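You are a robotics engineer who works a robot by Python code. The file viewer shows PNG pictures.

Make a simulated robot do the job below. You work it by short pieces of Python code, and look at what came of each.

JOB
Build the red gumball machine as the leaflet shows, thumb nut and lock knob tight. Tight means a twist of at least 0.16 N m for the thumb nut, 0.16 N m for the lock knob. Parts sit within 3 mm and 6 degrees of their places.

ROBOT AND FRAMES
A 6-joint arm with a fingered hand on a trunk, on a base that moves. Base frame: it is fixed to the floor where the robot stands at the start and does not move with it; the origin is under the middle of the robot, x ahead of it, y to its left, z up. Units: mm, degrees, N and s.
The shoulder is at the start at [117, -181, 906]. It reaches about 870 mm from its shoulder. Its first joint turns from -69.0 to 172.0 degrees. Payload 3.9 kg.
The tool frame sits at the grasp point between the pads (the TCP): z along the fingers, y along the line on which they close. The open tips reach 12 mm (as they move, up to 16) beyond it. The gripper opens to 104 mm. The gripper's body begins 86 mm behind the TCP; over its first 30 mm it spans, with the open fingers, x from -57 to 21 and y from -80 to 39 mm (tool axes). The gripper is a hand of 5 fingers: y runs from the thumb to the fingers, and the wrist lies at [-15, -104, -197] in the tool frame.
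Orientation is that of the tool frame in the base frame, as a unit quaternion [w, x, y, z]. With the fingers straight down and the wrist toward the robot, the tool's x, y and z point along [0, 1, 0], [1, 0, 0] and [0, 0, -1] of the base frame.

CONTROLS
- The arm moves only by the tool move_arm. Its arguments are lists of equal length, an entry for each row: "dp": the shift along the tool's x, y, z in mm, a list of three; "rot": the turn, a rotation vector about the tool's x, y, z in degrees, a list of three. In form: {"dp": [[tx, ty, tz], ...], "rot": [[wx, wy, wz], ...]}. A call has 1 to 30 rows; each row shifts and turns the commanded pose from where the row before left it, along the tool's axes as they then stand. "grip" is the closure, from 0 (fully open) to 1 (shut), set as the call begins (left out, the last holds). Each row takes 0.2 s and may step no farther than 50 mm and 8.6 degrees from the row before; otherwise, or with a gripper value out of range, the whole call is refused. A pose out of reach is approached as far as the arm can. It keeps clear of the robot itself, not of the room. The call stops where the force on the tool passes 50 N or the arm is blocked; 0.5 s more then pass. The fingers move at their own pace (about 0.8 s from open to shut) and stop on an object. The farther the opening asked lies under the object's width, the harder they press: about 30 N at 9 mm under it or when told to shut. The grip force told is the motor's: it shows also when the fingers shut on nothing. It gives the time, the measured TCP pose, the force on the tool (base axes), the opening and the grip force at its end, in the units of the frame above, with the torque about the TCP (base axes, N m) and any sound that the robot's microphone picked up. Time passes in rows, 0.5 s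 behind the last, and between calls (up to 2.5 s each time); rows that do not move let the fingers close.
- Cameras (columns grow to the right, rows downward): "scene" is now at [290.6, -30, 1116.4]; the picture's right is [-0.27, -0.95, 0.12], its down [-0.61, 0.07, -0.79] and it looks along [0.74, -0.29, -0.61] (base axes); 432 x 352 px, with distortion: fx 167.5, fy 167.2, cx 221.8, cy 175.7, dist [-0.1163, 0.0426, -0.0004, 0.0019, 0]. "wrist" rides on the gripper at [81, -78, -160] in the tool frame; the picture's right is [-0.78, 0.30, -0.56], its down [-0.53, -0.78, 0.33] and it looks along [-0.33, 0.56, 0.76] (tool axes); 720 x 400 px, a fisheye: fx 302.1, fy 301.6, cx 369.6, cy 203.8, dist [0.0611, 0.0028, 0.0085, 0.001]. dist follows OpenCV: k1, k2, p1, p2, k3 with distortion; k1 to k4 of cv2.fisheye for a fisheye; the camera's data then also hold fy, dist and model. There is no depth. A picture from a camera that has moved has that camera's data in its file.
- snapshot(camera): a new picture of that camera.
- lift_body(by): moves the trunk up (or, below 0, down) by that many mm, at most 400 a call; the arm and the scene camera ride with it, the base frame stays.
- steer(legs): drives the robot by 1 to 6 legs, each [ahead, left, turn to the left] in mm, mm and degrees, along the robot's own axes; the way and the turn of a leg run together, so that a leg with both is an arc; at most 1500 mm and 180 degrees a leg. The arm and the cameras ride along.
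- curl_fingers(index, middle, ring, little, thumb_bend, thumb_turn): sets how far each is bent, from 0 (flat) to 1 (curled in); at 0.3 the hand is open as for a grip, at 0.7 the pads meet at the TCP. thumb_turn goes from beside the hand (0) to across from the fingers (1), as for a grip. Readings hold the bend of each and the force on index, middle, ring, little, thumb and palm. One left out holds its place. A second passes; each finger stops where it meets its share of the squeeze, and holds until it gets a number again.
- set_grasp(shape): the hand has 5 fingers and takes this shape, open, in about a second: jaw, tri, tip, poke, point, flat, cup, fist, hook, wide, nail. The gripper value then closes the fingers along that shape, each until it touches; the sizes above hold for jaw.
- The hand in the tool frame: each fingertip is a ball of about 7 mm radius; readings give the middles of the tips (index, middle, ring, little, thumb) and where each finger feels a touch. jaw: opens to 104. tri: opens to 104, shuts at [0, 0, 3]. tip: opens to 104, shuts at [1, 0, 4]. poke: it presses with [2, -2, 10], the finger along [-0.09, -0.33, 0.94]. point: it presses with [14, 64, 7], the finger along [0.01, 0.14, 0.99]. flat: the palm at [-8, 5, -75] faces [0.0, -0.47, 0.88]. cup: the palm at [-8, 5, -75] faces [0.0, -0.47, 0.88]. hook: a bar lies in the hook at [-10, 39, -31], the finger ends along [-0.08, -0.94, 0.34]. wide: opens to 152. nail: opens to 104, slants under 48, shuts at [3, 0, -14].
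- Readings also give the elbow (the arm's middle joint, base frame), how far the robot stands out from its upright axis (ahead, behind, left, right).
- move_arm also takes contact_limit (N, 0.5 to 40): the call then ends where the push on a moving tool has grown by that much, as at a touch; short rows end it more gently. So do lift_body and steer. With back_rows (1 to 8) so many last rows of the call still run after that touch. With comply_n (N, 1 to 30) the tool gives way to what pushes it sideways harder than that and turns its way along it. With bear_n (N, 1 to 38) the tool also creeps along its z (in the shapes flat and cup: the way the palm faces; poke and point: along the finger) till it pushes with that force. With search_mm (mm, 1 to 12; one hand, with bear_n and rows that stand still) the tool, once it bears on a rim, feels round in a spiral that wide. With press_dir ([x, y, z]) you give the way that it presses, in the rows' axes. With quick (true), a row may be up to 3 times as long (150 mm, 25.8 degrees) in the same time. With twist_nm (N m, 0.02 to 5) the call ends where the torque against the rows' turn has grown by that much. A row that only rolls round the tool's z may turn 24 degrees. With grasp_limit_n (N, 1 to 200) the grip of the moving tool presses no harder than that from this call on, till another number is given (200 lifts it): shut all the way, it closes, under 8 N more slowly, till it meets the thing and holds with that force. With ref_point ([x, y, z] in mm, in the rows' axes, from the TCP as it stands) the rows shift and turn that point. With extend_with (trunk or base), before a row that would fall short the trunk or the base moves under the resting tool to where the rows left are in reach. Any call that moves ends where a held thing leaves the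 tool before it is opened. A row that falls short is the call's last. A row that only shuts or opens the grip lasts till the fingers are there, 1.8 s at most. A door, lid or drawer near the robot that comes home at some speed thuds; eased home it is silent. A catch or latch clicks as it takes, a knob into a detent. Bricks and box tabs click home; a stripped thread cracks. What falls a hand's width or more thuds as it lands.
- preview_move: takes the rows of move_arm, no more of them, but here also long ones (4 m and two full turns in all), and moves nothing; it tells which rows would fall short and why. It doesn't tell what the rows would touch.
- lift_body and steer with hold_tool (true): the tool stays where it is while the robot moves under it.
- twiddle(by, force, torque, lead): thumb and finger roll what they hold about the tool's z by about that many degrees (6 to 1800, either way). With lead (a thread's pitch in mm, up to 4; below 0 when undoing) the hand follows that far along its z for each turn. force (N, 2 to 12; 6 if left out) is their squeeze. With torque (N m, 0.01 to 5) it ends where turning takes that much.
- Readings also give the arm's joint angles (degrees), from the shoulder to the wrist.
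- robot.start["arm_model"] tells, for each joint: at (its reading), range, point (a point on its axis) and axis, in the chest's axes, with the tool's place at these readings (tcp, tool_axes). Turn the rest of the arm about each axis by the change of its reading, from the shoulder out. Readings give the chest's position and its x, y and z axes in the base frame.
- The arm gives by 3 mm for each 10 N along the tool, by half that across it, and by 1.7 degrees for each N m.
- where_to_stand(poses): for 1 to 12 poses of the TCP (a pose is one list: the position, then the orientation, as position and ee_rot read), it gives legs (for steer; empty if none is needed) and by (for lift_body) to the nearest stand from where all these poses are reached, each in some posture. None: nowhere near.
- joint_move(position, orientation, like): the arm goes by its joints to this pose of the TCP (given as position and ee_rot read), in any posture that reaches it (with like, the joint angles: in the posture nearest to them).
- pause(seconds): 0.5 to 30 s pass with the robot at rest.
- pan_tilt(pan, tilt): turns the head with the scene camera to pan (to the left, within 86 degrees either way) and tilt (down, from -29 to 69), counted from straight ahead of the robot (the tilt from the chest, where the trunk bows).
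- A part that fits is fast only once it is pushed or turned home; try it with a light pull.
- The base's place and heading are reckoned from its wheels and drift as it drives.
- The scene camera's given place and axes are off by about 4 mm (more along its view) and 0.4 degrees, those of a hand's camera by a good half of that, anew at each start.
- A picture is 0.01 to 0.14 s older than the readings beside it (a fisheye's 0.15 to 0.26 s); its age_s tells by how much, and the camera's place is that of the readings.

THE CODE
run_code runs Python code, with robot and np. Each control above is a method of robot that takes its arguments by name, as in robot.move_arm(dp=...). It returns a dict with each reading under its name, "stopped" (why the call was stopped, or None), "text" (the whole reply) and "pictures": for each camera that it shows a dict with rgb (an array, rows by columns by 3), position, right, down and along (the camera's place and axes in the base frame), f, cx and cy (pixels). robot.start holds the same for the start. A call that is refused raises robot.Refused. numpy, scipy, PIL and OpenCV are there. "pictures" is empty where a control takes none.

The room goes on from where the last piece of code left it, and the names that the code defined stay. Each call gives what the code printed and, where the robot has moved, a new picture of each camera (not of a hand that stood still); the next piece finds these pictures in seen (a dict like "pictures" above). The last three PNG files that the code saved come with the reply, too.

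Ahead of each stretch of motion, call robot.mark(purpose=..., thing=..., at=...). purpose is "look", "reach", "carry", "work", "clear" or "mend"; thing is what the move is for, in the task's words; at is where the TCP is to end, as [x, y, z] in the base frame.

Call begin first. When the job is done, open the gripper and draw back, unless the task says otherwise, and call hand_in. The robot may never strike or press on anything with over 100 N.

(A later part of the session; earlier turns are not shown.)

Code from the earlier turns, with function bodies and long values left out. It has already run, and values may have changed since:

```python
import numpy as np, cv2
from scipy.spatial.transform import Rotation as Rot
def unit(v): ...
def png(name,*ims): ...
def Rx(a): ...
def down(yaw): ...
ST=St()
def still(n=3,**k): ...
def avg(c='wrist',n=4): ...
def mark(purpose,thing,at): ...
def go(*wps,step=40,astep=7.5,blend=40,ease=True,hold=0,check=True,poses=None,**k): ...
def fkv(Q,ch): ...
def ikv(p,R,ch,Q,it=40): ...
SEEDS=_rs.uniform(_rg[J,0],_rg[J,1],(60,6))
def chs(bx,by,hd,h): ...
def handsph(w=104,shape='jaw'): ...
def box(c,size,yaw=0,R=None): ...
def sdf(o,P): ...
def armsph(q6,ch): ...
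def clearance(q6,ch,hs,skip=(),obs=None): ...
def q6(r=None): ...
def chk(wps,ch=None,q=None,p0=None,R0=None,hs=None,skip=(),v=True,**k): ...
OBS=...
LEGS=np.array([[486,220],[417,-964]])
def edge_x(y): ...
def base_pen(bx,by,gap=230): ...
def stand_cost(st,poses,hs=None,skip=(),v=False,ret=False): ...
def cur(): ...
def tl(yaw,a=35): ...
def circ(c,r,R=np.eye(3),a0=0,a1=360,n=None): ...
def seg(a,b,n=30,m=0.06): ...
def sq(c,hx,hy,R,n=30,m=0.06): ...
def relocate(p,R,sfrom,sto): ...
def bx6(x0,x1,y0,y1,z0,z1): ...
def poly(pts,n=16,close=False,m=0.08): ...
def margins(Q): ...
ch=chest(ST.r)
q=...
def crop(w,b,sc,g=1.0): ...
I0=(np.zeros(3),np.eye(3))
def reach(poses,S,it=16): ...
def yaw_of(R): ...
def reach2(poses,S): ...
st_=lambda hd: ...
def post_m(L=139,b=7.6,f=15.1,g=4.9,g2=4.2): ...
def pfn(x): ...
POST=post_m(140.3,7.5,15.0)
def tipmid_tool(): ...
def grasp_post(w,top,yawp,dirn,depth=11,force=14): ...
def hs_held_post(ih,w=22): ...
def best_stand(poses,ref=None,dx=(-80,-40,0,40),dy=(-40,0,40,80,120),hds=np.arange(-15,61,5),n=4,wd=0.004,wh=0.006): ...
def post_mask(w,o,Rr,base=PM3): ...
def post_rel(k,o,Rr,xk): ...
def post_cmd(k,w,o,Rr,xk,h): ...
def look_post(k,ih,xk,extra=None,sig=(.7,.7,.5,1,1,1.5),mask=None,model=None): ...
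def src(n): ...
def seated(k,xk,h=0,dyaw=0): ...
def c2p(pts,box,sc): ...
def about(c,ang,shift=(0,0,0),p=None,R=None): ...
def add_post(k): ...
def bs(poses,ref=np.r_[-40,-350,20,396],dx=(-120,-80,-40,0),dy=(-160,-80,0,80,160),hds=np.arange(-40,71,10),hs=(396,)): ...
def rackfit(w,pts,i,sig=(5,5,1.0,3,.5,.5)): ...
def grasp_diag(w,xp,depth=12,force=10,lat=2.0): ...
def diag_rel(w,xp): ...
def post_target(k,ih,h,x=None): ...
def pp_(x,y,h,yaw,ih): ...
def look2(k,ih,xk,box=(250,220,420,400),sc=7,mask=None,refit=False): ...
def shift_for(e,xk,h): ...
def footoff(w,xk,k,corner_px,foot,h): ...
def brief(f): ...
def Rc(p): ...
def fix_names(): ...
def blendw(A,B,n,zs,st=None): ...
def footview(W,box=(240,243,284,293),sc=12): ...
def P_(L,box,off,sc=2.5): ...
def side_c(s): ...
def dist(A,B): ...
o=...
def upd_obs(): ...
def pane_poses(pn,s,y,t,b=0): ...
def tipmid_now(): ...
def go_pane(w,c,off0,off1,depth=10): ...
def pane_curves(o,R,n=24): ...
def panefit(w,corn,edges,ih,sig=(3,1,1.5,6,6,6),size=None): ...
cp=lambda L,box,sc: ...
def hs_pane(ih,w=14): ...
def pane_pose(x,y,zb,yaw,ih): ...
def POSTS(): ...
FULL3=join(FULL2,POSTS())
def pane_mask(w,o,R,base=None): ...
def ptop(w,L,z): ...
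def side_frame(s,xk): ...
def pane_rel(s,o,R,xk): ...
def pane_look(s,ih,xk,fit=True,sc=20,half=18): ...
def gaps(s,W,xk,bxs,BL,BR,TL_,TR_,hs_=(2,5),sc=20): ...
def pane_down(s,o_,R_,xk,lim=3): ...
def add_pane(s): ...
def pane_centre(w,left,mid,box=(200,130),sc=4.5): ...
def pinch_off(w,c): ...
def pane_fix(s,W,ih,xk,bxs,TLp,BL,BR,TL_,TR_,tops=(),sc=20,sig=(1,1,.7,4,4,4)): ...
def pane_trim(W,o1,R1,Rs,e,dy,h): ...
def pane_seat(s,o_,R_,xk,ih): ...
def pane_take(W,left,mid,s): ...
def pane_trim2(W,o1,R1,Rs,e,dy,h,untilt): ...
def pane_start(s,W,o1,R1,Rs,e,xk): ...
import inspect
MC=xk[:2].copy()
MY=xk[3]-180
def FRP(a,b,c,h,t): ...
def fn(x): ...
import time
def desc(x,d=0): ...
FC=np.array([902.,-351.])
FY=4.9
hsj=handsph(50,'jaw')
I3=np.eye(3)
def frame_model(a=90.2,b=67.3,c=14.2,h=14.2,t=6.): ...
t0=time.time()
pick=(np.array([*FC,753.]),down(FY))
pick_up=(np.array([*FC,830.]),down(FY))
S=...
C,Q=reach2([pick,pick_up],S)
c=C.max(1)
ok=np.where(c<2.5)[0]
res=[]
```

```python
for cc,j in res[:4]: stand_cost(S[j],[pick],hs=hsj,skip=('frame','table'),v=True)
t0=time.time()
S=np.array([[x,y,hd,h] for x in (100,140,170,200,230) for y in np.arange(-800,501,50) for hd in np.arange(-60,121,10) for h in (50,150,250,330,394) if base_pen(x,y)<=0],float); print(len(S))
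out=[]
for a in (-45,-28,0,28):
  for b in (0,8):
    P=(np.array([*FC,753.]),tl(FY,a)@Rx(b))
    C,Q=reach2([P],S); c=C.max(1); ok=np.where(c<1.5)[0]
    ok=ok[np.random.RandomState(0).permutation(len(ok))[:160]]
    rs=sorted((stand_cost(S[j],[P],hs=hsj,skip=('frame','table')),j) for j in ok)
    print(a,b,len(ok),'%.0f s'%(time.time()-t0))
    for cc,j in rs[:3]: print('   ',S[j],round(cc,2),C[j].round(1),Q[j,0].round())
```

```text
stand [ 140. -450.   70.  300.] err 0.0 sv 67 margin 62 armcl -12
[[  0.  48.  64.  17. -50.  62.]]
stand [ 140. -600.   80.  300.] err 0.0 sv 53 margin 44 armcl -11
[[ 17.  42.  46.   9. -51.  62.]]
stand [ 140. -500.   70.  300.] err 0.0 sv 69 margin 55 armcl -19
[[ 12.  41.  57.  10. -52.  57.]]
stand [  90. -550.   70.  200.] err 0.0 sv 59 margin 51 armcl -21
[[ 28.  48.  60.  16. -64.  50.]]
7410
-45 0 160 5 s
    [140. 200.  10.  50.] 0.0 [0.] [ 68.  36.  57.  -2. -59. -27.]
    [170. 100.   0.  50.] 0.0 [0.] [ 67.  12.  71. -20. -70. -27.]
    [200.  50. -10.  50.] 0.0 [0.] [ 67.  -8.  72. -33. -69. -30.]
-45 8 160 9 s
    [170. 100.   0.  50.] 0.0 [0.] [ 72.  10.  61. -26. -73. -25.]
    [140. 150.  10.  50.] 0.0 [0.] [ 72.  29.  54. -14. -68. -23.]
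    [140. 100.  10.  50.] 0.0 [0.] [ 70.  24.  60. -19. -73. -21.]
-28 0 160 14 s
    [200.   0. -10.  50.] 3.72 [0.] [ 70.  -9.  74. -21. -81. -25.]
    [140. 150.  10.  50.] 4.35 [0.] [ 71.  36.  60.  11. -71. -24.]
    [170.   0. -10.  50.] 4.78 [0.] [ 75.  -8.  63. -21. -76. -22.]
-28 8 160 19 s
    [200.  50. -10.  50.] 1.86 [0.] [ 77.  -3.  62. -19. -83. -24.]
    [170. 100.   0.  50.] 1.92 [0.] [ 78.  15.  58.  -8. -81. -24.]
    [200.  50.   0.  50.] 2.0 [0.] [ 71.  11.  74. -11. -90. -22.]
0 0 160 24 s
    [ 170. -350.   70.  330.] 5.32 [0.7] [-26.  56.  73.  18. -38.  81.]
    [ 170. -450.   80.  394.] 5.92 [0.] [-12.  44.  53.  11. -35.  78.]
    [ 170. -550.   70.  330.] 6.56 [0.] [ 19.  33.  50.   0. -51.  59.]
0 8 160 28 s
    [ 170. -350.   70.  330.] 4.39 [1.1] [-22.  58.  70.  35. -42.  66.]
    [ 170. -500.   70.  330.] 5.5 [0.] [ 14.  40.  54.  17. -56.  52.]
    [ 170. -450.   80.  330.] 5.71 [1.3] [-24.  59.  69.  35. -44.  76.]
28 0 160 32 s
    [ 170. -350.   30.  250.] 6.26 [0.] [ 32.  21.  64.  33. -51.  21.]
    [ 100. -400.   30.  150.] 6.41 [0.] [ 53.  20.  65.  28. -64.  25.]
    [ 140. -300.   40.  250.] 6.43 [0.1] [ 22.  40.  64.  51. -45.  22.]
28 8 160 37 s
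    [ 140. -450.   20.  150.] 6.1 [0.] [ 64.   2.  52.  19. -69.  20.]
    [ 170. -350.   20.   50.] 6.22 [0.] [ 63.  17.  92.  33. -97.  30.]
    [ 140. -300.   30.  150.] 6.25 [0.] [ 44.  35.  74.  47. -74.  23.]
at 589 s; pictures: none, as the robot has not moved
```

```python
import types
fs=[k for k,v in globals().items() if isinstance(v,types.FunctionType)]; print(fs)
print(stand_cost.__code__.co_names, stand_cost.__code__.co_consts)
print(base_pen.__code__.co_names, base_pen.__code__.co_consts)
print(robot.start['arm_model'])
```

```text
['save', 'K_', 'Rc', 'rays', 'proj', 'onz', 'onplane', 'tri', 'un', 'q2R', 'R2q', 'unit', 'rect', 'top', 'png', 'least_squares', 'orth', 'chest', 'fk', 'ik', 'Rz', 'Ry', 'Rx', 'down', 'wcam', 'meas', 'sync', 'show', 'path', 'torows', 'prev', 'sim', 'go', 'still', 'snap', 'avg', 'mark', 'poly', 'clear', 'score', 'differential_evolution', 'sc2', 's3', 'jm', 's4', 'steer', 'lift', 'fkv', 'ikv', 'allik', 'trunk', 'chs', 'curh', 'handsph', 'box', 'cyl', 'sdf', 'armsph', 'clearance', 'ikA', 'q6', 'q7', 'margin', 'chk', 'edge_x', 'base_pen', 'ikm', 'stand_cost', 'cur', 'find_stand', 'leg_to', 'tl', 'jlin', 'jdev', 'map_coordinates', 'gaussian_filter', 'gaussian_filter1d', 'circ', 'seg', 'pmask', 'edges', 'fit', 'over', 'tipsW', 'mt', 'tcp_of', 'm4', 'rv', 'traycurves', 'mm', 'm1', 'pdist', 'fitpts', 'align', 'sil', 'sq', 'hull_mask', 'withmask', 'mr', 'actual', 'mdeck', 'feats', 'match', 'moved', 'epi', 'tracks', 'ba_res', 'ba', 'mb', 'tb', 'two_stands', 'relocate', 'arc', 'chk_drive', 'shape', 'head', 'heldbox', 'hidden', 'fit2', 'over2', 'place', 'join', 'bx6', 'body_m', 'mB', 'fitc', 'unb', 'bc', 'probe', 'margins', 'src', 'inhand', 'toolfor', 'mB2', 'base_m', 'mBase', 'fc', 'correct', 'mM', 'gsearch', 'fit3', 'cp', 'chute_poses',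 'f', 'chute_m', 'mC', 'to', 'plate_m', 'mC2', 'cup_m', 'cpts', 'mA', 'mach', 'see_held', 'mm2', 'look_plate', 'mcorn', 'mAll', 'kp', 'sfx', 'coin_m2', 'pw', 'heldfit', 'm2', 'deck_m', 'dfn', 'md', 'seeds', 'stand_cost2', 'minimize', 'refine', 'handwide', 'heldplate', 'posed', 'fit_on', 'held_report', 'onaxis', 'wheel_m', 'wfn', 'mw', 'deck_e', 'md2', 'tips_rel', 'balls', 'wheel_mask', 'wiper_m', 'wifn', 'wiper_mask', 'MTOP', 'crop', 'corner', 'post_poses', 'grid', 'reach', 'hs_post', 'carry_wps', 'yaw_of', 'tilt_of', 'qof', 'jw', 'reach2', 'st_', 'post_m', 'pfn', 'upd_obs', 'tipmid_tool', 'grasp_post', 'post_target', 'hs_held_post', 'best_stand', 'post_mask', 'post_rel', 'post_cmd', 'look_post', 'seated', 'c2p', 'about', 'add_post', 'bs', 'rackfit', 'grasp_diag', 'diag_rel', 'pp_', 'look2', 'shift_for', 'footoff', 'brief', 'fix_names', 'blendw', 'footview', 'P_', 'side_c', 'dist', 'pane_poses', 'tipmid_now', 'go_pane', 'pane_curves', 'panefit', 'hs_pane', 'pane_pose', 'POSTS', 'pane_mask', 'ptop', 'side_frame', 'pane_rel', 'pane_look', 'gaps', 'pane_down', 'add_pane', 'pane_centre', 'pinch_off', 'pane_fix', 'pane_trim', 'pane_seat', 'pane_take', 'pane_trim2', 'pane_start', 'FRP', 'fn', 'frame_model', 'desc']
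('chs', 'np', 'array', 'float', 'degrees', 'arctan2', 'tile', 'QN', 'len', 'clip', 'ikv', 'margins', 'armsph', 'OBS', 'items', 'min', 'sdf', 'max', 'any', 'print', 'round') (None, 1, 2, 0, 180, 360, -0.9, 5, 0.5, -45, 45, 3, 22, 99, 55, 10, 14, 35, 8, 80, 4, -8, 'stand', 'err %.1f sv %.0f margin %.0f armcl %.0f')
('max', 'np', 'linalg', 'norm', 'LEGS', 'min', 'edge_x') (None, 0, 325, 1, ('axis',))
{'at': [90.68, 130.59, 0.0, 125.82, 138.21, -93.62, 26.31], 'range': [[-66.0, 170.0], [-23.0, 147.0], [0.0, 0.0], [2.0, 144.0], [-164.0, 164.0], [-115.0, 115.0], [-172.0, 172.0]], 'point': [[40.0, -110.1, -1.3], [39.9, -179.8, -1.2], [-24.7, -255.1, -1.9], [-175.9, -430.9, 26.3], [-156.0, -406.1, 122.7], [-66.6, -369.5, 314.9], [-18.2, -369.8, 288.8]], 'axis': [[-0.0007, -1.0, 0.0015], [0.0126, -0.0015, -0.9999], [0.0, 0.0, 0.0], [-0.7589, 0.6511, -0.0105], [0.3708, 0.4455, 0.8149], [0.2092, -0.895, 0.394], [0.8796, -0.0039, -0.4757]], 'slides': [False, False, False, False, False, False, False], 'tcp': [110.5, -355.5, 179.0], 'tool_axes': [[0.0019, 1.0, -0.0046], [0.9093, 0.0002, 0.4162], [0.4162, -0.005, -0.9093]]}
at 589 s; pictures: none, as the robot has not moved
```

```python
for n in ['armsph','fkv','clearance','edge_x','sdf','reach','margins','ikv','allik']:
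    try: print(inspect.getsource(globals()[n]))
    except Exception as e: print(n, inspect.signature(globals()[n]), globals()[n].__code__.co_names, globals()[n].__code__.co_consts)
q=q6(ST.r['joint angles']); ch=chs(*cur())
o=fkv(q[None],ch); print([np.shape(a) for a in o]); print(o[2].round(), )
print(LEGS, OBS['leaflet'])
```

```text
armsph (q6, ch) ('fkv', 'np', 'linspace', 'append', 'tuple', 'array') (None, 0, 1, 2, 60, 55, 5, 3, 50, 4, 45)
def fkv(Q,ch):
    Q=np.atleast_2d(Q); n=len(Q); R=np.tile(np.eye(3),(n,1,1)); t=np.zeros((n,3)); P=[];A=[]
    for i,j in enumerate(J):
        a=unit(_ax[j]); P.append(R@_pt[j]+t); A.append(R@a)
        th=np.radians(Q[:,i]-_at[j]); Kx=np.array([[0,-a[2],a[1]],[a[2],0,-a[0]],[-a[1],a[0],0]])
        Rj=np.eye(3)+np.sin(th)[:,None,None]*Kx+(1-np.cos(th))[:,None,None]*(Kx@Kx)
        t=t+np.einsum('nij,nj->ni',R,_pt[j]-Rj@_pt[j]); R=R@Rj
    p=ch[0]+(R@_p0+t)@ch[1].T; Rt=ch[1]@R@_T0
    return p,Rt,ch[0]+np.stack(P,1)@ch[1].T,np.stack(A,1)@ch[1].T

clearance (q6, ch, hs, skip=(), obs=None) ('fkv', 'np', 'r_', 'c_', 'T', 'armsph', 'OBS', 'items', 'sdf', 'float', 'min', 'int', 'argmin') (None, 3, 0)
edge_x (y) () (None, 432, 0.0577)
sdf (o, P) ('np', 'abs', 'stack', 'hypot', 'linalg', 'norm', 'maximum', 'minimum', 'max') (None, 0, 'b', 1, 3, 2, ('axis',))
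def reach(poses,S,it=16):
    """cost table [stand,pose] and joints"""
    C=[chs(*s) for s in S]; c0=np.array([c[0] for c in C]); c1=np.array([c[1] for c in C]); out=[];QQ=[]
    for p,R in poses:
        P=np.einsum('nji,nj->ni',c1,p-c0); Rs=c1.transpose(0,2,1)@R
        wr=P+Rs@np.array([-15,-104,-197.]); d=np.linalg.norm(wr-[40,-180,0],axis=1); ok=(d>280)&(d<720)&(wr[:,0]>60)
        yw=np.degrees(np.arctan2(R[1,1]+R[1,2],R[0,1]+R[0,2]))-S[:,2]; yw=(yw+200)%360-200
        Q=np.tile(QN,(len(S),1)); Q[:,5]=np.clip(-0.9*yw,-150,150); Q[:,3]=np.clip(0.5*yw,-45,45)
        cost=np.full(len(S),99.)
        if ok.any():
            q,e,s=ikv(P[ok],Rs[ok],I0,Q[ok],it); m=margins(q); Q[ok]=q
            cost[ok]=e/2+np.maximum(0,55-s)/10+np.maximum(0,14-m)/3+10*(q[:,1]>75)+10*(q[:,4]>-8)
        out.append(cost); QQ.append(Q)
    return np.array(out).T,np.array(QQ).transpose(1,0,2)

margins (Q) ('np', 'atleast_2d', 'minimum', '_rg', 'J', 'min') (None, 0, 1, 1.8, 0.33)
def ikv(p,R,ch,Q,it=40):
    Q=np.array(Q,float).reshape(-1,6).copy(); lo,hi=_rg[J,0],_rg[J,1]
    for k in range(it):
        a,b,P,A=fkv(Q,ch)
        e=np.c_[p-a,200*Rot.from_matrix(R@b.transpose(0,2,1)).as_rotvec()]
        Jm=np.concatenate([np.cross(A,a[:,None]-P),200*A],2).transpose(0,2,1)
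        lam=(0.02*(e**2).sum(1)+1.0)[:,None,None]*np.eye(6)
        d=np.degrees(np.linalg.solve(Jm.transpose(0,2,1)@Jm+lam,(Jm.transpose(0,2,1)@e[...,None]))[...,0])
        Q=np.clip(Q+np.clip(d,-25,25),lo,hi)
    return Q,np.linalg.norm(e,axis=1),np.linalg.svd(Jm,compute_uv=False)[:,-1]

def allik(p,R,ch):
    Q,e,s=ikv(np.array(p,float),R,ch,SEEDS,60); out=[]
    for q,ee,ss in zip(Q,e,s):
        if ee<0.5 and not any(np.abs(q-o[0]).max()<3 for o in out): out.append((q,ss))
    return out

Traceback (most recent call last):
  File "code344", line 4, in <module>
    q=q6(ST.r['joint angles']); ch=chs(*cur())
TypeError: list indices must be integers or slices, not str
at 589 s; pictures: none, as the robot has not moved
```

```python
q=q6(ST.r); ch=chs(*cur())
o=fkv(q[None],ch); print(o[2].round(), o[3].round(2)); print(armsph(q,ch).round())
print(LEGS, OBS['leaflet'])
P=o[2][0]; print(np.linalg.norm(np.diff(P,axis=0),axis=1))
png('a.png',np.array(crop(seen['scene'],(150,120,432,352),4)))
```

```text
[[[  -0. -743. 1341.]
  [  57. -783. 1341.]
  [ 163. -580. 1100.]
  [ 216. -493. 1097.]
  [ 359. -360. 1188.]
  [ 397. -362. 1148.]]] [[[ 0.83 -0.56  0.  ]
  [-0.44 -0.65 -0.62]
  [ 0.85 -0.52 -0.06]
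  [ 0.52  0.81  0.27]
  [ 0.59 -0.56  0.58]
  [ 0.69 -0.03 -0.72]]]
[[  78. -742. 1293.   59.]
 [ 100. -701. 1244.   58.]
 [ 121. -661. 1196.   57.]
 [ 142. -620. 1148.   56.]
 [ 163. -580. 1100.   55.]
 [ 190. -537. 1098.   52.]
 [ 216. -493. 1097.   50.]
 [ 245. -467. 1115.   49.]
 [ 273. -440. 1133.   48.]
 [ 302. -413. 1151.   47.]
 [ 330. -387. 1169.   46.]
 [ 359. -360. 1188.   45.]]
[[ 486  220]
 [ 417 -964]] ('b', array([ 618.25, -739.5 ,  870.4 ]), array([220., 151.,   3.]), array([[ 0.03, -0.51,  0.86],
       [-1.  ,  0.  ,  0.03],
       [-0.  , -0.86, -0.51]]))
[ 69.7  332.23 101.51 215.11  54.99]
at 589 s; pictures: a.png
```

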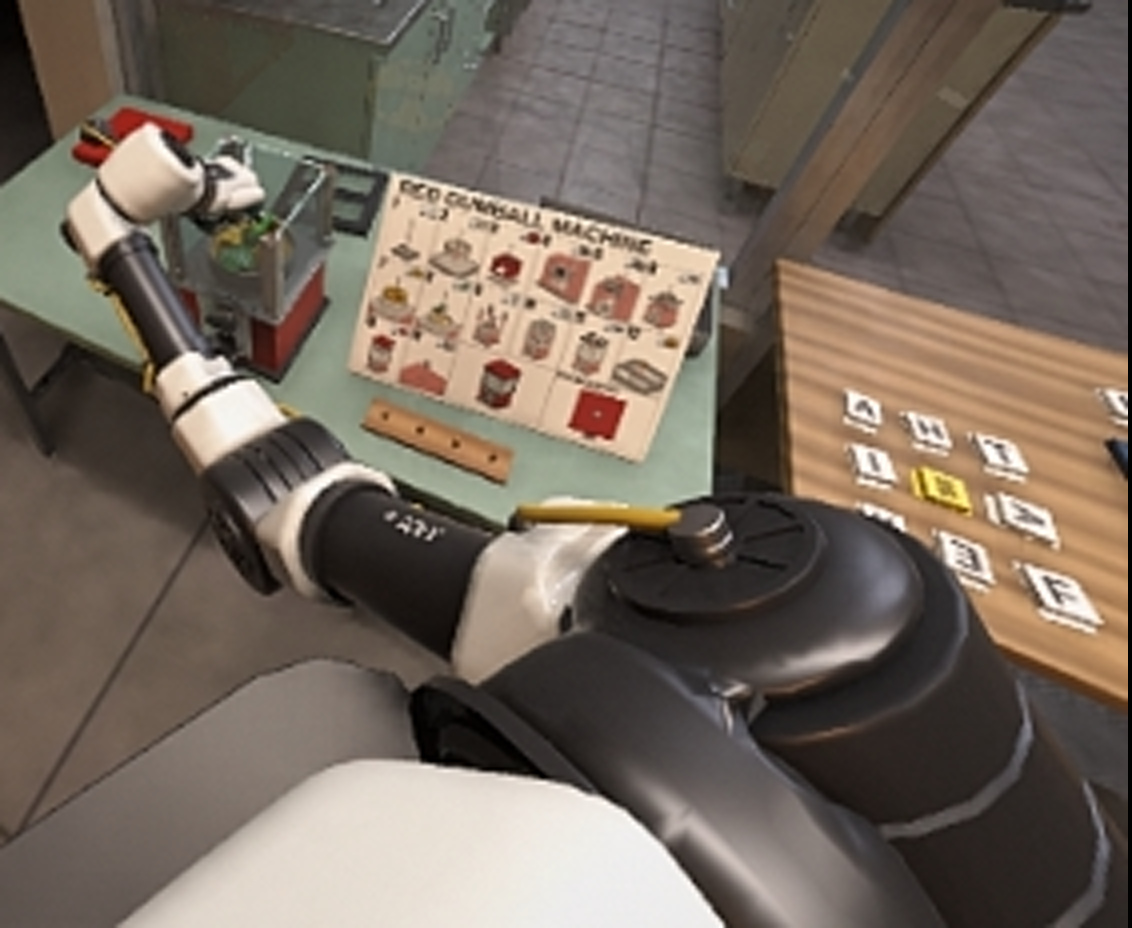

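```python
print(SEEDS.shape, I0)
WC=np.array([-15,-104,-197.])
def armsph_v(Q,c0,c1,slim=True):
    # Q [n,6] in the chest frame I0 -> spheres in base
    _,_,P,_=fkv(Q,I0); P=np.einsum('nij,nkj->nki',c1,P)+c0[:,None]
    pts=[];r=[]
    for f in np.linspace(.2,1,7): pts.append(P[:,1]*(1-f)+P[:,2]*f); r.append(60-5*f)
    for f in (.33,.66,1): pts.append(P[:,2]*(1-f)+P[:,3]*f); r.append(55-5*f)
    for f in np.linspace(.1,1,10): pts.append(P[:,3]*(1-f)+P[:,4]*f); r.append(50-5*f)
    return np.stack(pts,1),np.array(r),P
def search(P,S,seeds,skip=(),it=25):
    p,R=P; C=[chs(*s) for s in S]; c0=np.array([c[0] for c in C]); c1=np.array([c[1] for c in C])
    Pp=np.einsum('nji,nj->ni',c1,p-c0); Rs=c1.transpose(0,2,1)@R
    d=np.linalg.norm(Pp+Rs@WC-[40,-180,0],axis=1); idx=np.where((d>300)&(d<645))[0]
    out=[]
    if not len(idx): return np.zeros((0,13))
    for sd in seeds:
        q,e,s=ikv(Pp[idx],Rs[idx],I0,np.tile(sd,(len(idx),1)),it); ok=e<0.5
        if not ok.any(): continue
        j=idx[ok]; q=q[ok]; s=s[ok]; m=margins(q)
        pts,r,_=armsph_v(q,c0[j],c1[j]); cl=np.full(len(j),999.)
        for k,ob in OBS.items():
            if k in skip: continue
            cl=np.minimum(cl,(sdf(ob,pts.reshape(-1,3)).reshape(len(j),-1)-r).min(1))
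        out.append(np.c_[S[j],q,s,m,cl])
    return np.concatenate(out) if out else np.zeros((0,13))
S=np.array([[x,y,hd,h] for y in np.arange(-900,101,50) for hd in np.arange(0,181,10) for h in (200,270,340,400) for x in [edge_x(y)-230,edge_x(y)-290] if base_pen(x,y)<=0.5],float); print(len(S))
seedsA=[np.array(s,float) for s in ([30,30,50,0,-50,50],[-20,50,50,10,-40,90],[60,60,50,-60,-50,90])]
seedsB=[np.array(s,float) for s in ([150,110,50,150,-50,50],[120,120,50,120,-50,50],[120,120,50,-120,-50,-50],[30,110,50,90,-50,-50],[-30,110,50,-90,-50,90],[150,60,50,-120,-50,90])]
np.set_printoptions(linewidth=170,suppress=True)
KC=np.array([968.,-656.]); NC=np.array([976.,-496.])
t0=time.time()
for nm,P in [('frame',pick),('knob0',(np.r_[KC,755],down(0))),('nut0',(np.r_[NC,750],down(0)))]:
    A=search(P,S,seedsA+seedsB); A=A[(A[:,10]>30)&(A[:,11]>6)]
    print(nm,len(A),time.time()-t0)
    for br,msk in (('down',A[:,5]<80),('other',A[:,5]>=80)):
        B=A[msk]; B=B[np.argsort(-B[:,12])]; _,u=np.unique(B[:,:4],axis=0,return_index=True); print(br); print(B[np.sort(u)][:6].round().astype(int))
```

```text
(60, 6) (array([0., 0., 0.]), array([[1., 0., 0.],
       [0., 1., 0.],
       [0., 0., 1.]]))
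2888
frame 1947 3.8457491397857666
down
[[ 167 -600  110  340  -55   61   61   29  -29  121   39   11   29]
 [ 164 -650  120  340  -56   58   52   39  -25  117   33   10   28]
 [ 176 -450   90  340  -53   63   72   14  -31  120   42   13   27]
 [ 182 -350   80  340  -53   63   74    8  -27  118   38   13   27]
 [ 173 -500  110  400  -49   47   49   12  -19  124   32   17   25]
 [ 176 -450  100  400  -46   49   54    8  -22  119   37   20   24]]
other
[[ 199  -50   90  200  163  121   52  -18  -76  -67   57    7   54]
 [ 182 -350   40  200  -60  134   90   21  -22  144   46    6   53]
 [ 179 -400   50  200  -56  123   94   27  -28  136   54   10   49]
 [ 173 -500   60  200  -57  123   91   37  -31  135   55    9   49]
 [ 185 -300   40  200  -57  124   92   18  -23  137   46    9   47]
 [ 167 -600   70  200  -59  124   85   49  -30  132   49    7   45]]
knob0 427 5.2729082107543945
down
[[ 159 -750   90  340  -24   57   45   35  -30   79   33   42   -9]
 [ 164 -650   80  340  -25   57   50   33  -27   75   34   41  -11]
 [ 170 -550   70  340  -19   56   48   38  -25   58   31   46  -21]
 [ 159 -750   80  270  -22   66   63   35  -42   80   39   44  -25]
 [ 162 -700   80  340  -13   54   46   30  -33   69   38   44  -27]
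 [ 173 -500   60  270  -23   67   64   43  -31   60   34   43  -30]]
other
[[ 162 -700   60  200  -57  112   78   45  -22  119   40    9   43]
 [ 167 -600   50  200  -59  116   77   37  -16  122   32    7   39]
 [ 159 -750   70  200  -46   98   79   48  -32  106   37   20   31]
 [ 164 -650   60  200  -48  101   80   43  -26  107   43   18   30]
 [ 170 -550   50  200  -54  107   77   38  -16  111   32   12   29]
 [ 173 -500  100  270  160  122   32  -28  -48  -45   40   10  -17]]
nut0 495 6.647642374038696
down
[[ 164 -650   90  270  -35   70   60   42  -36   92   31   31    3]
 [ 170 -550   90  340  -33   58   47   36  -25   85   30   33    1]
 [ 176 -450   70  270  -32   69   67   36  -32   81   33   34  -12]
 [ 182 -350   20  200   57   15   43    3  -57   11   57   38  -15]
 [ 167 -600   90  340  -19   56   42   34  -30   76   32   40  -15]
 [ 122 -350   40  200   52   39   35   19  -51   12   33   33  -16]]
other
[[ 170 -550   60  200  -60  115   77   44  -21  122   38    6   49]
 [ 167 -600   70  200  -51  102   78   48  -28  112   47   15   42]
 [ 173 -500   60  200  -52  104   80   41  -24  113   43   14   40]
 [ 179 -400   50  200  -57  109   77   34  -15  117   30    9   36]
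 [ 182 -350  100  270  163  121   33  -30  -47  -46   41    7  -26]
 [ 170 -550  120  270  156  126   30  -36  -41  -21   40   14  -34]]
at 589 s; pictures: none, as the robot has not moved
```

```python
def track(poses,S,Q0,skip=(),it=8):
    C=[chs(*s) for s in S]; c0=np.array([c[0] for c in C]); c1=np.array([c[1] for c in C]); Q=Q0.copy()
    E=np.zeros(len(S)); SV=np.full(len(S),999.); M=SV.copy(); CL=SV.copy(); DQ=E.copy()
    for k,(p,R) in enumerate(poses):
        q,e,s=ikv(np.einsum('nji,nj->ni',c1,p-c0),c1.transpose(0,2,1)@R,I0,Q,it); DQ=np.maximum(DQ,np.abs(q-Q).max(1)); Q=q
        E=np.maximum(E,e); SV=np.minimum(SV,s); M=np.minimum(M,margins(q)); pts,r,_=armsph_v(q,c0,c1)
        for kk,ob in OBS.items():
            if kk in skip or kk in('table','glass','lid'): continue
            CL=np.minimum(CL,(sdf(ob,pts.reshape(-1,3)).reshape(len(S),-1)-r).min(1))
    return E,SV,M,CL,DQ,Q
def lin(P,n=8):
    out=[]
    for (a,Ra),(b,Rb) in zip(P[:-1],P[1:]):
        v=Rot.from_matrix(Rb@Ra.T).as_rotvec()
        for f in np.arange(n)/n: out.append((np.array(a,float)*(1-f)+np.array(b,float)*f,Rot.from_rotvec(v*f).as_matrix()@Ra))
    return out+[P[-1]]
def scan(P,S,n=10,seeds=None,svw=1.):
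    A=search(P[0],S,seeds or (seedsA+[np.array([-45,100,75,40,-30,110.]),np.array([-45,60,60,25,-30,110.])])); A=A[(A[:,10]>25)&(A[:,11]>5)&(A[:,12]>0)&(A[:,4]<100)]
    _,u=np.unique(np.c_[A[:,:4],A[:,4:10].round(-1)],axis=0,return_index=True); A=A[u]
    E,SV,M,CL,DQ,Q=track(lin(P),A[:,:4],A[:,4:10]); sc=np.minimum.reduce([CL,(SV-15)*svw,M*2])-10*E
    for j in np.argsort(-sc)[:n]: print(A[j,:4].round(),'err %.1f sv %.0f m %.0f cl %.0f dq %.0f'%(E[j],SV[j],M[j],CL[j],DQ[j]),A[j,4:10].round(),Q[j].round())
    return A[np.argsort(-sc)]
S=np.array([[x,y,hd,h] for y in np.arange(-800,-249,25) for hd in np.arange(30,131,5) for h in (200,240,280,320,360,394) for x in [edge_x(y)-230,edge_x(y)-260] if base_pen(x,y)<=0.5],float); print(len(S))
R5=down(FY)
A=scan([(np.r_[FC,753],R5),(np.r_[FC,900],R5),(np.r_[FC-[40,0],1120],R5)],S)
print('short'); A2=scan([(np.r_[FC,753],R5),(np.r_[FC,900],R5)],S)
```

```text
5544
[ 179. -400.   50.  200.] err 0.0 sv 47 m 10 cl 49 dq 6 [-56. 123.  94.  27. -28. 136.] [  7. 126. 111.  87. -64.  75.]
[ 176. -450.   55.  200.] err 0.0 sv 48 m 10 cl 49 dq 6 [-56. 123.  93.  32. -30. 136.] [  6. 126. 109.  87. -66.  78.]
[ 182. -350.   45.  200.] err 0.0 sv 47 m 10 cl 49 dq 7 [-56. 124.  93.  22. -26. 136.] [  7. 126. 112.  88. -61.  71.]
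[ 173. -500.   60.  200.] err 0.0 sv 49 m 9 cl 49 dq 6 [-57. 123.  91.  37. -31. 135.] [  4. 126. 107.  87. -67.  81.]
[ 185. -300.   40.  200.] err 0.0 sv 46 m 9 cl 47 dq 8 [-57. 124.  92.  18. -23. 137.] [  7. 126. 111.  90. -58.  66.]
[ 147. -425.   55.  200.] err 0.0 sv 41 m 9 cl 43 dq 7 [-57. 121.  87.  33. -25. 131.] [  7. 121. 105.  84. -68.  72.]
[ 150. -375.   50.  200.] err 0.0 sv 42 m 9 cl 42 dq 7 [-57. 121.  88.  28. -23. 132.] [  7. 121. 106.  86. -65.  69.]
[ 145. -475.   60.  200.] err 0.0 sv 40 m 8 cl 42 dq 6 [-58. 120.  86.  38. -26. 130.] [  6. 120. 103.  84. -70.  75.]
[ 170. -550.   65.  200.] err 0.0 sv 50 m 8 cl 48 dq 6 [-58. 124.  89.  42. -31. 134.] [  2. 126. 103.  87. -69.  83.]
[ 169. -575.   70.  200.] err 0.0 sv 32 m 10 cl 44 dq 7 [-56. 118.  88.  44. -33. 131.] [  8. 119. 103.  81. -77.  82.]
short
[ 180. -375.   50.  200.] err 0.0 sv 40 m 12 cl 43 dq 7 [-54. 118.  95.  25. -30. 131.] [-15. 101. 109.  51. -56.  87.]
[ 183. -325.   45.  200.] err 0.0 sv 44 m 12 cl 43 dq 8 [-54. 118.  94.  21. -27. 131.] [-16. 103. 109.  52. -52.  84.]
[ 175. -475.   60.  200.] err 0.0 sv 38 m 12 cl 45 dq 6 [-54. 117.  94.  34. -33. 132.] [-15. 101. 106.  52. -60.  92.]
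[ 177. -425.   55.  200.] err 0.0 sv 38 m 13 cl 44 dq 7 [-53. 117.  95.  29. -32. 131.] [-15. 100. 108.  52. -59.  89.]
[ 172. -525.   65.  200.] err 0.0 sv 40 m 11 cl 45 dq 6 [-55. 118.  91.  39. -33. 132.] [-16. 102. 103.  54. -61.  94.]
[ 186. -275.   40.  200.] err 0.0 sv 45 m 11 cl 42 dq 9 [-55. 119.  92.  17. -23. 133.] [-18. 106. 108.  53. -46.  82.]
[ 155. -300.   45.  200.] err 0.0 sv 40 m 10 cl 33 dq 10 [-56. 117.  87.  22. -20. 129.] [-17. 103. 102.  56. -48.  78.]
[ 169. -575.   70.  200.] err 0.0 sv 42 m 10 cl 44 dq 5 [-56. 118.  88.  44. -33. 131.] [-18. 103. 100.  56. -60.  96.]
[ 152. -350.   50.  200.] err 0.0 sv 35 m 11 cl 39 dq 8 [-55. 116.  89.  27. -24. 128.] [-14.  99. 103.  54. -53.  79.]
[ 179. -400.   50.  200.] err 0.0 sv 54 m 10 cl 49 dq 6 [-56. 123.  94.  27. -28. 136.] [-23. 112. 108.  54. -48.  96.]
at 589 s; pictures: none, as the robot has not moved
```

```python
for h in (0,100,150,200,250,300,394):
    c=chs(0,0,0,h); print(h,c[0].round(),c[1][:,2].round(2),(c[0]+c[1]@[40,-180,0]).round())
seedsO=[np.array(s,float) for s in ([-45,110,75,40,-30,110],[-20,125,90,60,-45,100],[-45,125,90,40,-30,140])]
S=np.array([[x,y,hd,h] for y in np.arange(-850,-249,25) for hd in np.arange(20,101,5) for h in (120,150,180,210,240) for x in [edge_x(y)-235,edge_x(y)-270,edge_x(y)-305] if base_pen(x,y)<=0.5],float); print(len(S))
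print('frame'); A=scan([(np.r_[FC,753],R5),(np.r_[FC,900],R5),(np.r_[FC-[40,0],1120],R5)],S,seeds=seedsO,n=12)
for yw in (-20,0,25):
    Rk=down(yw)
    print('nut',yw); scan([(np.r_[NC,748],Rk),(np.r_[NC,900],Rk),(np.r_[NC-[60,0],1110],Rk)],S,seeds=seedsO,n=4)
    print('knob',yw); scan([(np.r_[KC,752],Rk),(np.r_[KC,900],Rk),(np.r_[KC-[60,0],1110],Rk)],S,seeds=seedsO,n=4)
```

```text
0 [ 81.   0. 924.] [0.42 0.   0.91] [ 117. -180.  907.]
100 [  43.    0. 1034.] [0.28 0.   0.96] [  82. -180. 1023.]
150 [  25.    0. 1090.] [0.2  0.   0.98] [  64. -180. 1082.]
200 [   6.    0. 1145.] [0.13 0.   0.99] [  45. -180. 1140.]
250 [ -13.    0. 1198.] [0.05 0.   1.  ] [  27. -180. 1196.]
300 [ -26.    0. 1248.] [0. 0. 1.] [  14. -180. 1248.]
394 [ -26.    0. 1342.] [0. 0. 1.] [  14. -180. 1342.]
6120
frame
[ 180. -300.   40.  180.] err 0.0 sv 48 m 17 cl 37 dq 7 [-49. 121.  96.  25. -25. 126.] [ 10. 129. 109.  95. -58.  63.]
[ 165. -550.   65.  180.] err 0.0 sv 47 m 16 cl 37 dq 5 [-50. 120.  92.  45. -34. 127.] [  6. 128. 101.  90. -69.  79.]
[ 177. -350.   45.  180.] err 0.0 sv 46 m 17 cl 36 dq 7 [-49. 120.  97.  28. -29. 126.] [ 10. 128. 109.  93. -61.  68.]
[ 168. -500.   60.  180.] err 0.0 sv 46 m 17 cl 38 dq 5 [-49. 120.  95.  40. -34. 127.] [  8. 128. 105.  90. -68.  78.]
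[ 171. -450.   55.  180.] err 0.0 sv 45 m 18 cl 37 dq 6 [-48. 119.  96.  36. -33. 127.] [  9. 128. 107.  91. -66.  75.]
[ 174. -400.   50.  180.] err 0.0 sv 45 m 18 cl 37 dq 6 [-48. 120.  97.  32. -31. 127.] [ 10. 128. 109.  91. -64.  72.]
[ 162. -600.   70.  180.] err 0.0 sv 48 m 15 cl 36 dq 5 [-51. 120.  88.  50. -34. 126.] [  3. 128.  97.  90. -71.  80.]
[ 143. -325.   45.  180.] err 0.0 sv 44 m 15 cl 29 dq 8 [-51. 120.  89.  31. -22. 122.] [  8. 126. 102.  93. -61.  61.]
[ 183. -250.   35.  180.] err 0.0 sv 43 m 15 cl 33 dq 8 [-51. 123.  93.  20. -21. 128.] [  8. 131. 108.  98. -54.  57.]
[ 140. -375.   50.  180.] err 0.0 sv 43 m 16 cl 32 dq 7 [-50. 118.  90.  35. -25. 122.] [  9. 125. 102.  91. -64.  65.]
[ 139. -400.   50.  180.] err 0.0 sv 46 m 13 cl 37 dq 6 [-53. 124.  89.  36. -24. 126.] [  4. 131. 101.  96. -58.  67.]
[ 136. -450.   55.  180.] err 0.0 sv 47 m 13 cl 36 dq 6 [-53. 123.  88.  41. -26. 125.] [  3. 130.  99.  94. -61.  70.]
nut -20
[ 170. -475.   50.  150.] err 0.0 sv 49 m 19 cl 36 dq 5 [-45. 121.  86.  61. -36. 119.] [  9. 128.  95.  91. -76.  81.]
[ 167. -525.   55.  150.] err 0.0 sv 48 m 20 cl 37 dq 5 [-45. 120.  85.  63. -39. 119.] [  9. 127.  94.  90. -79.  83.]
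[ 172. -425.   45.  150.] err 0.0 sv 47 m 18 cl 34 dq 5 [-46. 123.  86.  59. -33. 118.] [  8. 129.  95.  93. -72.  77.]
[ 164. -575.   60.  150.] err 0.0 sv 47 m 21 cl 38 dq 5 [-45. 119.  83.  67. -40. 119.] [  9. 126.  92.  89. -82.  86.]
knob -20
[ 157. -700.   55.  150.] err 0.0 sv 47 m 17 cl 34 dq 5 [-46. 123.  84.  67. -38. 119.] [  6. 130.  92.  93. -76.  84.]
[ 159. -650.   50.  150.] err 0.0 sv 47 m 16 cl 33 dq 5 [-46. 124.  85.  64. -36. 119.] [  6. 131.  94.  94. -73.  81.]
[ 154. -750.   60.  150.] err 0.0 sv 46 m 17 cl 34 dq 5 [-47. 123.  82.  70. -39. 119.] [  5. 130.  90.  93. -79.  86.]
[ 158. -675.   55.  150.] err 0.0 sv 45 m 22 cl 31 dq 6 [-43. 118.  86.  62. -40. 117.] [ 11. 125.  94.  88. -81.  83.]
nut 0
[ 165. -550.   55.  150.] err 0.0 sv 44 m 22 cl 33 dq 6 [-44. 117.  84.  53. -28. 108.] [ 12. 125.  95.  92. -70.  66.]
[ 168. -500.   50.  150.] err 0.0 sv 42 m 21 cl 31 dq 6 [-45. 118.  85.  51. -25. 108.] [ 11. 126.  95.  94. -66.  62.]
[ 162. -600.   60.  150.] err 0.0 sv 42 m 22 cl 34 dq 6 [-44. 116.  83.  56. -30. 108.] [ 11. 124.  93.  90. -72.  68.]
[ 159. -650.   65.  150.] err 0.0 sv 41 m 21 cl 34 dq 6 [-45. 116.  80.  61. -31. 108.] [ 10. 123.  90.  89. -74.  70.]
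knob 0
[ 155. -725.   55.  150.] err 0.0 sv 42 m 18 cl 31 dq 5 [-45. 120.  83.  56. -27. 109.] [  8. 129.  93.  95. -66.  66.]
[ 152. -775.   60.  150.] err 0.0 sv 42 m 19 cl 32 dq 5 [-46. 119.  82.  60. -28. 109.] [  7. 128.  91.  93. -69.  69.]
[ 158. -675.   50.  150.] err 0.0 sv 40 m 17 cl 30 dq 5 [-46. 121.  84.  53. -24. 109.] [  8. 130.  94.  97. -63.  63.]
[ 159. -650.   50.  150.] err 0.0 sv 43 m 23 cl 25 dq 6 [-42. 116.  85.  51. -26. 105.] [ 13. 124.  96.  92. -68.  61.]
nut 25
[ 161. -625.   60.  120.] err 0.0 sv 33 m 19 cl 17 dq 6 [-30. 109.  84.  65. -22.  70.] [ 15. 128.  86. 107. -62.  36.]
[ 158. -675.   65.  120.] err 0.0 sv 31 m 20 cl 17 dq 6 [-30. 108.  82.  67. -23.  71.] [ 14. 127.  83. 104. -64.  39.]
[ 164. -575.   55.  120.] err 0.0 sv 30 m 18 cl 17 dq 6 [-30. 111.  86.  65. -19.  68.] [ 15. 129.  87. 110. -60.  32.]
[ 155. -725.   70.  120.] err 0.0 sv 30 m 21 cl 16 dq 6 [-32. 108.  78.  70. -23.  71.] [ 13. 126.  79. 103. -66.  40.]
knob 25
[ 154. -750.   55.  120.] err 0.0 sv 28 m 15 cl 20 dq 6 [-33. 114.  85.  66. -17.  71.] [ 12. 132.  85. 114. -58.  32.]
[ 158. -675.   50.  120.] err 0.0 sv 27 m 18 cl 11 dq 6 [-29. 111.  87.  69. -18.  61.] [ 16. 129.  87. 113. -59.  27.]
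[ 165. -550.   35.  120.] err 0.0 sv 26 m 5 cl 13 dq 10 [-44. 122.  69.   4.  13. 127.] [  1. 130.  61. -40.  60. 166.]
[ 170. -475.   35.  150.] err 0.0 sv 25 m 11 cl 9 dq 14 [-53. 118.  66.  28.  15. 101.] [  4. 120.  59. -49.  62. 161.]
at 589 s; pictures: none, as the robot has not moved
```

```python
def ikat(p,R,st,q0):
    q,e,s=ikv(np.array(p,float),R,chs(*st),np.array(q0,float),60); return q[0],e[0],s[0]
def jline(qa,qb,st,n=12,hs=None,v=True):
    ch=chs(*st); Q=qa+np.linspace(0,1,n+1)[:,None]*(qb-qa); p,R,P,_=fkv(Q,ch); d=unit(p[-1]-p[0]); L=np.linalg.norm(p[-1]-p[0])
    t=np.clip((p-p[0])@d,0,L); dev=np.linalg.norm(p-p[0]-t[:,None]*d,axis=1)
    if v:
        for i in range(n+1): print(Q[i].round(),p[i].round(),'tilt %.0f'%np.degrees(np.arccos(-R[i][2,2])),'elbow',P[i,2].round(),'dev %.0f'%dev[i],{k:round(x[0]) for k,x in clearance(Q[i],ch,hs if hs is not None else hsj).items() if x[0]<80})
    return dev.max(),p[:,2].min()
st0=cur(); q0=q6(ST.r)
for S2 in ([168,-500,60,180],[165,-550,65,180],[162,-600,70,180]):
    S2=np.array(S2,float); S2h=np.r_[S2[:3],394]
    Ph=(np.r_[FC-[10,0],1150],R5); qh,e,s=ikat(*Ph,S2h,[-15,112,108,55,-50,95]); P2=relocate(*Ph,S2h,st0)
    qa,e2,s2=ikat(ST.p+[0,0,120],ST.R,st0,q0)
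    print(S2,qh.round(),e,s,P2[0].round(),yaw_of(P2[1]),qa.round(),jline(qa,qh,st0,v=False))
jline(qa,qh,st0)
```

```text
[ 168. -500.   60.  180.] [-31. 123. 100.  69. -48.  97.] 5.008818010276527e-13 55.01407528854399 [ 634. -597. 1150.] 0.6999999999999977 [ 47.  -5.  76. -41. -96.  60.] (np.float64(143.63855183100156), np.float64(1034.3694471015285))
[ 165. -550.   65.  180.] [-33. 123.  97.  72. -49.  98.] 1.159994451894463e-13 53.7202121155236 [ 650. -613. 1150.] -4.3000000000000025 [ 47.  -5.  76. -41. -96.  60.] (np.float64(142.4958135325689), np.float64(1023.494271520565))
[ 162. -600.   70.  180.] [-35. 123.  92.  75. -49.  98.] 2.363264316083575e-13 51.556285288347766 [ 669. -631. 1150.] -9.300000000000002 [ 47.  -5.  76. -41. -96.  60.] (np.float64(146.51213011940723), np.float64(1007.5868999655485))
[ 47.  -5.  76. -41. -96.  60.] [ 485. -346. 1129.] tilt 11 elbow [ 180. -549. 1139.] dev 0 {'rod': 56}
[ 41.   6.  77. -31. -92.  63.] [ 543. -409. 1073.] tilt 10 elbow [ 217. -605. 1110.] dev 63 {'rod': 51, 'postD': 66, 'postB': 47, 'glassK': 75, 'glassR': 43, 'glassF': 48}
[ 34.  16.  78. -21. -88.  66.] [ 591. -480. 1033.] tilt 10 elbow [ 247. -669. 1093.] dev 107 {'leaflet': 68, 'postD': 36, 'postB': 68, 'glassK': 56, 'glassR': 33}
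[ 27.  27.  80. -12. -84.  70.] [ 631. -552. 1012.] tilt 10 elbow [ 271. -735. 1091.] dev 133 {'leaflet': 20}
[ 20.  38.  81.  -2. -80.  73.] [ 662. -620. 1008.] tilt 11 elbow [ 291. -799. 1105.] dev 141 {'leaflet': -4}
[ 13.  48.  83.   7. -76.  76.] [ 687. -678. 1019.] tilt 12 elbow [ 307. -857. 1134.] dev 140 {'leaflet': 15}
[  6.  59.  84.  17. -73.  79.] [ 705. -721. 1043.] tilt 12 elbow [ 319. -902. 1176.] dev 144 {'leaflet': 31}
[ -0.  70.  85.  27. -69.  82.] [ 716. -746. 1073.] tilt 12 elbow [ 330. -934. 1227.] dev 147 {'leaflet': 58}
[ -7.  81.  87.  36. -65.  85.] [ 722. -753. 1105.] tilt 11 elbow [ 340. -947. 1284.] dev 140 {}
[-14.  91.  88.  46. -61.  88.] [ 721. -741. 1132.] tilt 9 elbow [ 348. -943. 1341.] dev 123 {}
[-21. 102.  89.  56. -57.  91.] [ 712. -714. 1151.] tilt 7 elbow [ 354. -921. 1395.] dev 94 {}
[-28. 113.  91.  65. -53.  95.] [ 696. -676. 1158.] tilt 4 elbow [ 358. -883. 1441.] dev 53 {}
[-35. 123.  92.  75. -49.  98.] [ 669. -631. 1150.] tilt 0 elbow [ 357. -832. 1474.] dev 0 {}
at 589 s; pictures: none, as the robot has not moved
```

```python
S2=np.array([168,-500,60,180.]); S2h=np.r_[S2[:3],394]
Ph=(np.r_[FC-[10,0],1150],R5); qh,e,s=ikat(*Ph,S2h,[-15,112,108,55,-50,95]); P2=relocate(*Ph,S2h,st0)
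ch=chs(*st0); rows=[]
for x in (520,560,600,640):
  for y in (-450,-500,-550,-600,-650):
    for z in (1150,1200,1250):
        qa,e,s=ikat([x,y,z],down(-3),st0,[20,30,90,-20,-90,70])
        if e>.5 or qa[1]>85 or margins(qa[None])[0]<4: continue
        Q=qa+np.linspace(0,1,21)[:,None]*(qh-qa); p=fkv(Q,ch)[0]; L=np.linalg.norm(np.diff(p,axis=0),axis=1).sum()+np.linalg.norm(p[0]-[485,-346,1110])
        rows.append((L,x,y,z,p[:,2].min(),jline(qa,qh,st0,v=False)[0],s,*qa))
rows=np.array(sorted(rows)); print(rows[rows[:,4]>rows[:,3].clip(0,1150)-30][:14].round().astype(int))
```

```text
[[ 467  600 -650 1150 1149   50   23   15   65  108   34  -99   66]
 [ 501  600 -650 1200 1150   60   26   26   62  107   32 -108   59]
 [ 524  600 -600 1150 1142  107   55   31   43   99   12 -108   50]
 [ 542  640 -650 1150 1150   68   41   26   56   96   25  -99   53]
 [ 571  640 -650 1200 1150   75   42   35   54   95   23 -106   48]
 [ 574  600 -550 1150 1130  125   76   40   31   91   -1 -107   43]
 [ 593  640 -600 1150 1144  132   64   37   42   88   10 -102   44]
 [ 620  640 -600 1200 1150  138   63   45   41   87    7 -107   40]
 [ 647  640 -550 1150 1132  156   78   45   32   80   -1 -100   40]
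 [ 659  600 -500 1200 1147  154   89   54   22   80  -12 -108   37]
 [ 669  560 -450 1200 1124  148  100   55   13   79  -21 -109   38]
 [ 674  640 -550 1200 1150  168   77   52   31   79   -3 -105   36]
 [ 714  600 -500 1250 1150  170   89   61   22   77  -14 -111   34]
 [ 727  640 -550 1250 1150  187   77   60   30   75   -6 -108   32]]
at 589 s; pictures: none, as the robot has not moved
```

```python
Pa=(np.array([605.,-620,1155]),down(-3))
wA=[(ST.p+[0,0,50],ST.R),(np.array([505.,-410,1115]),ST.R),Pa]
rr=chk(wA,hs=handsph(15,'tip'),skip=('glassF',))
qa=rr['q']; jline(qa,qh,st0,n=8)
assert rr['err']<1 and rr['m']>3
mark('clear','glass pane',wA[0][0])
r=still(1,grip=1-16/104)
r=go(*wA)
W=avg('wrist',4); png('a.png',np.array(crop(W,(0,0,480,400),2.5)))
```

```text
err 0.0 sv 48 margin 7 dq 10 q [  29.   48.  100.   17. -106.   52.] {'postB': (16, 31), 'glassR': (28, 31), 'rod': (34, 19), 'postA': (56, 21)}
[  29.   48.  100.   17. -106.   52.] [ 609. -618. 1155.] tilt 0 elbow [ 336. -810. 1162.] dev 0 {}
[ 22.  57. 100.  24. -99.  57.] [ 632. -653. 1150.] tilt 3 elbow [ 340. -862. 1186.] dev 42 {}
[ 14.  67. 100.  30. -91.  63.] [ 649. -679. 1152.] tilt 5 elbow [ 343. -903. 1221.] dev 73 {}
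[  7.  76. 100.  37. -84.  69.] [ 661. -694. 1159.] tilt 6 elbow [ 344. -931. 1265.] dev 92 {}
[ -1.  85. 100.  43. -77.  74.] [ 667. -697. 1167.] tilt 7 elbow [ 346. -944. 1313.] dev 98 {}
[ -9.  95. 100.  50. -70.  80.] [ 668. -687. 1173.] tilt 6 elbow [ 349. -940. 1363.] dev 92 {}
[-16. 104. 100.  56. -62.  86.] [ 664. -666. 1174.] tilt 5 elbow [ 351. -921. 1409.] dev 74 {}
[-24. 113. 100.  63. -55.  91.] [ 652. -635. 1167.] tilt 3 elbow [ 353. -888. 1449.] dev 43 {}
code349:7: RuntimeWarning: invalid value encountered in arccos
  for i in range(n+1): print(Q[i].round(),p[i].round(),'tilt %.0f'%np.degrees(np.arccos(-R[i][2,2])),'elbow',P[i,2].round(),'dev %.0f'%dev[i],{k:round(x[0]) for k,x in clearance(Q[i],ch,hs if hs is not None else hsj).items() if x[0]<80})
[-31. 123. 100.  69. -48.  97.] [ 634. -597. 1150.] tilt nan elbow [ 354. -842. 1478.] dev 0 {}
t 590.5 stop None | p [ 485.2 -346.2 1009.1] err [-0.2  0.2  0.2] rerr [ 0.01  0.02 -0.23] | F [0.2, -0.4, 0.1] M [-0.01, 0.01, -0.01] | w 18.9 gf 0.1 [0.0, 0.1, 0.1, 0.0, 0.0, 0.0] | q [38.2, -4.6, 0.0, 67.2, -40.9, -82.2, 71.1]
   > mean force: [0.35, 0.05, -0.03]
   > joints allow a turn about the tool's z of: [60.0, -160.0]
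t 593.3 stop None | p [ 602.5 -618.8 1152.9] err [-2.5  1.2 -2.1] rerr [ 0.32 -0.17 -0.08] | F [0.0, -0.5, 0.1] M [-0.01, -0.02, 0.04] | w 18.8 gf 0.2 [0.0, 0.0, 0.0, 0.0, 0.0, 0.0] | q [27.9, 48.1, 0.0, 101.2, 17.4, -106.2, 53.1]
   > joints allow a turn about the tool's z of: [20.0, -30.0]
at 593 s; pictures: scene, wrist, a.png
```

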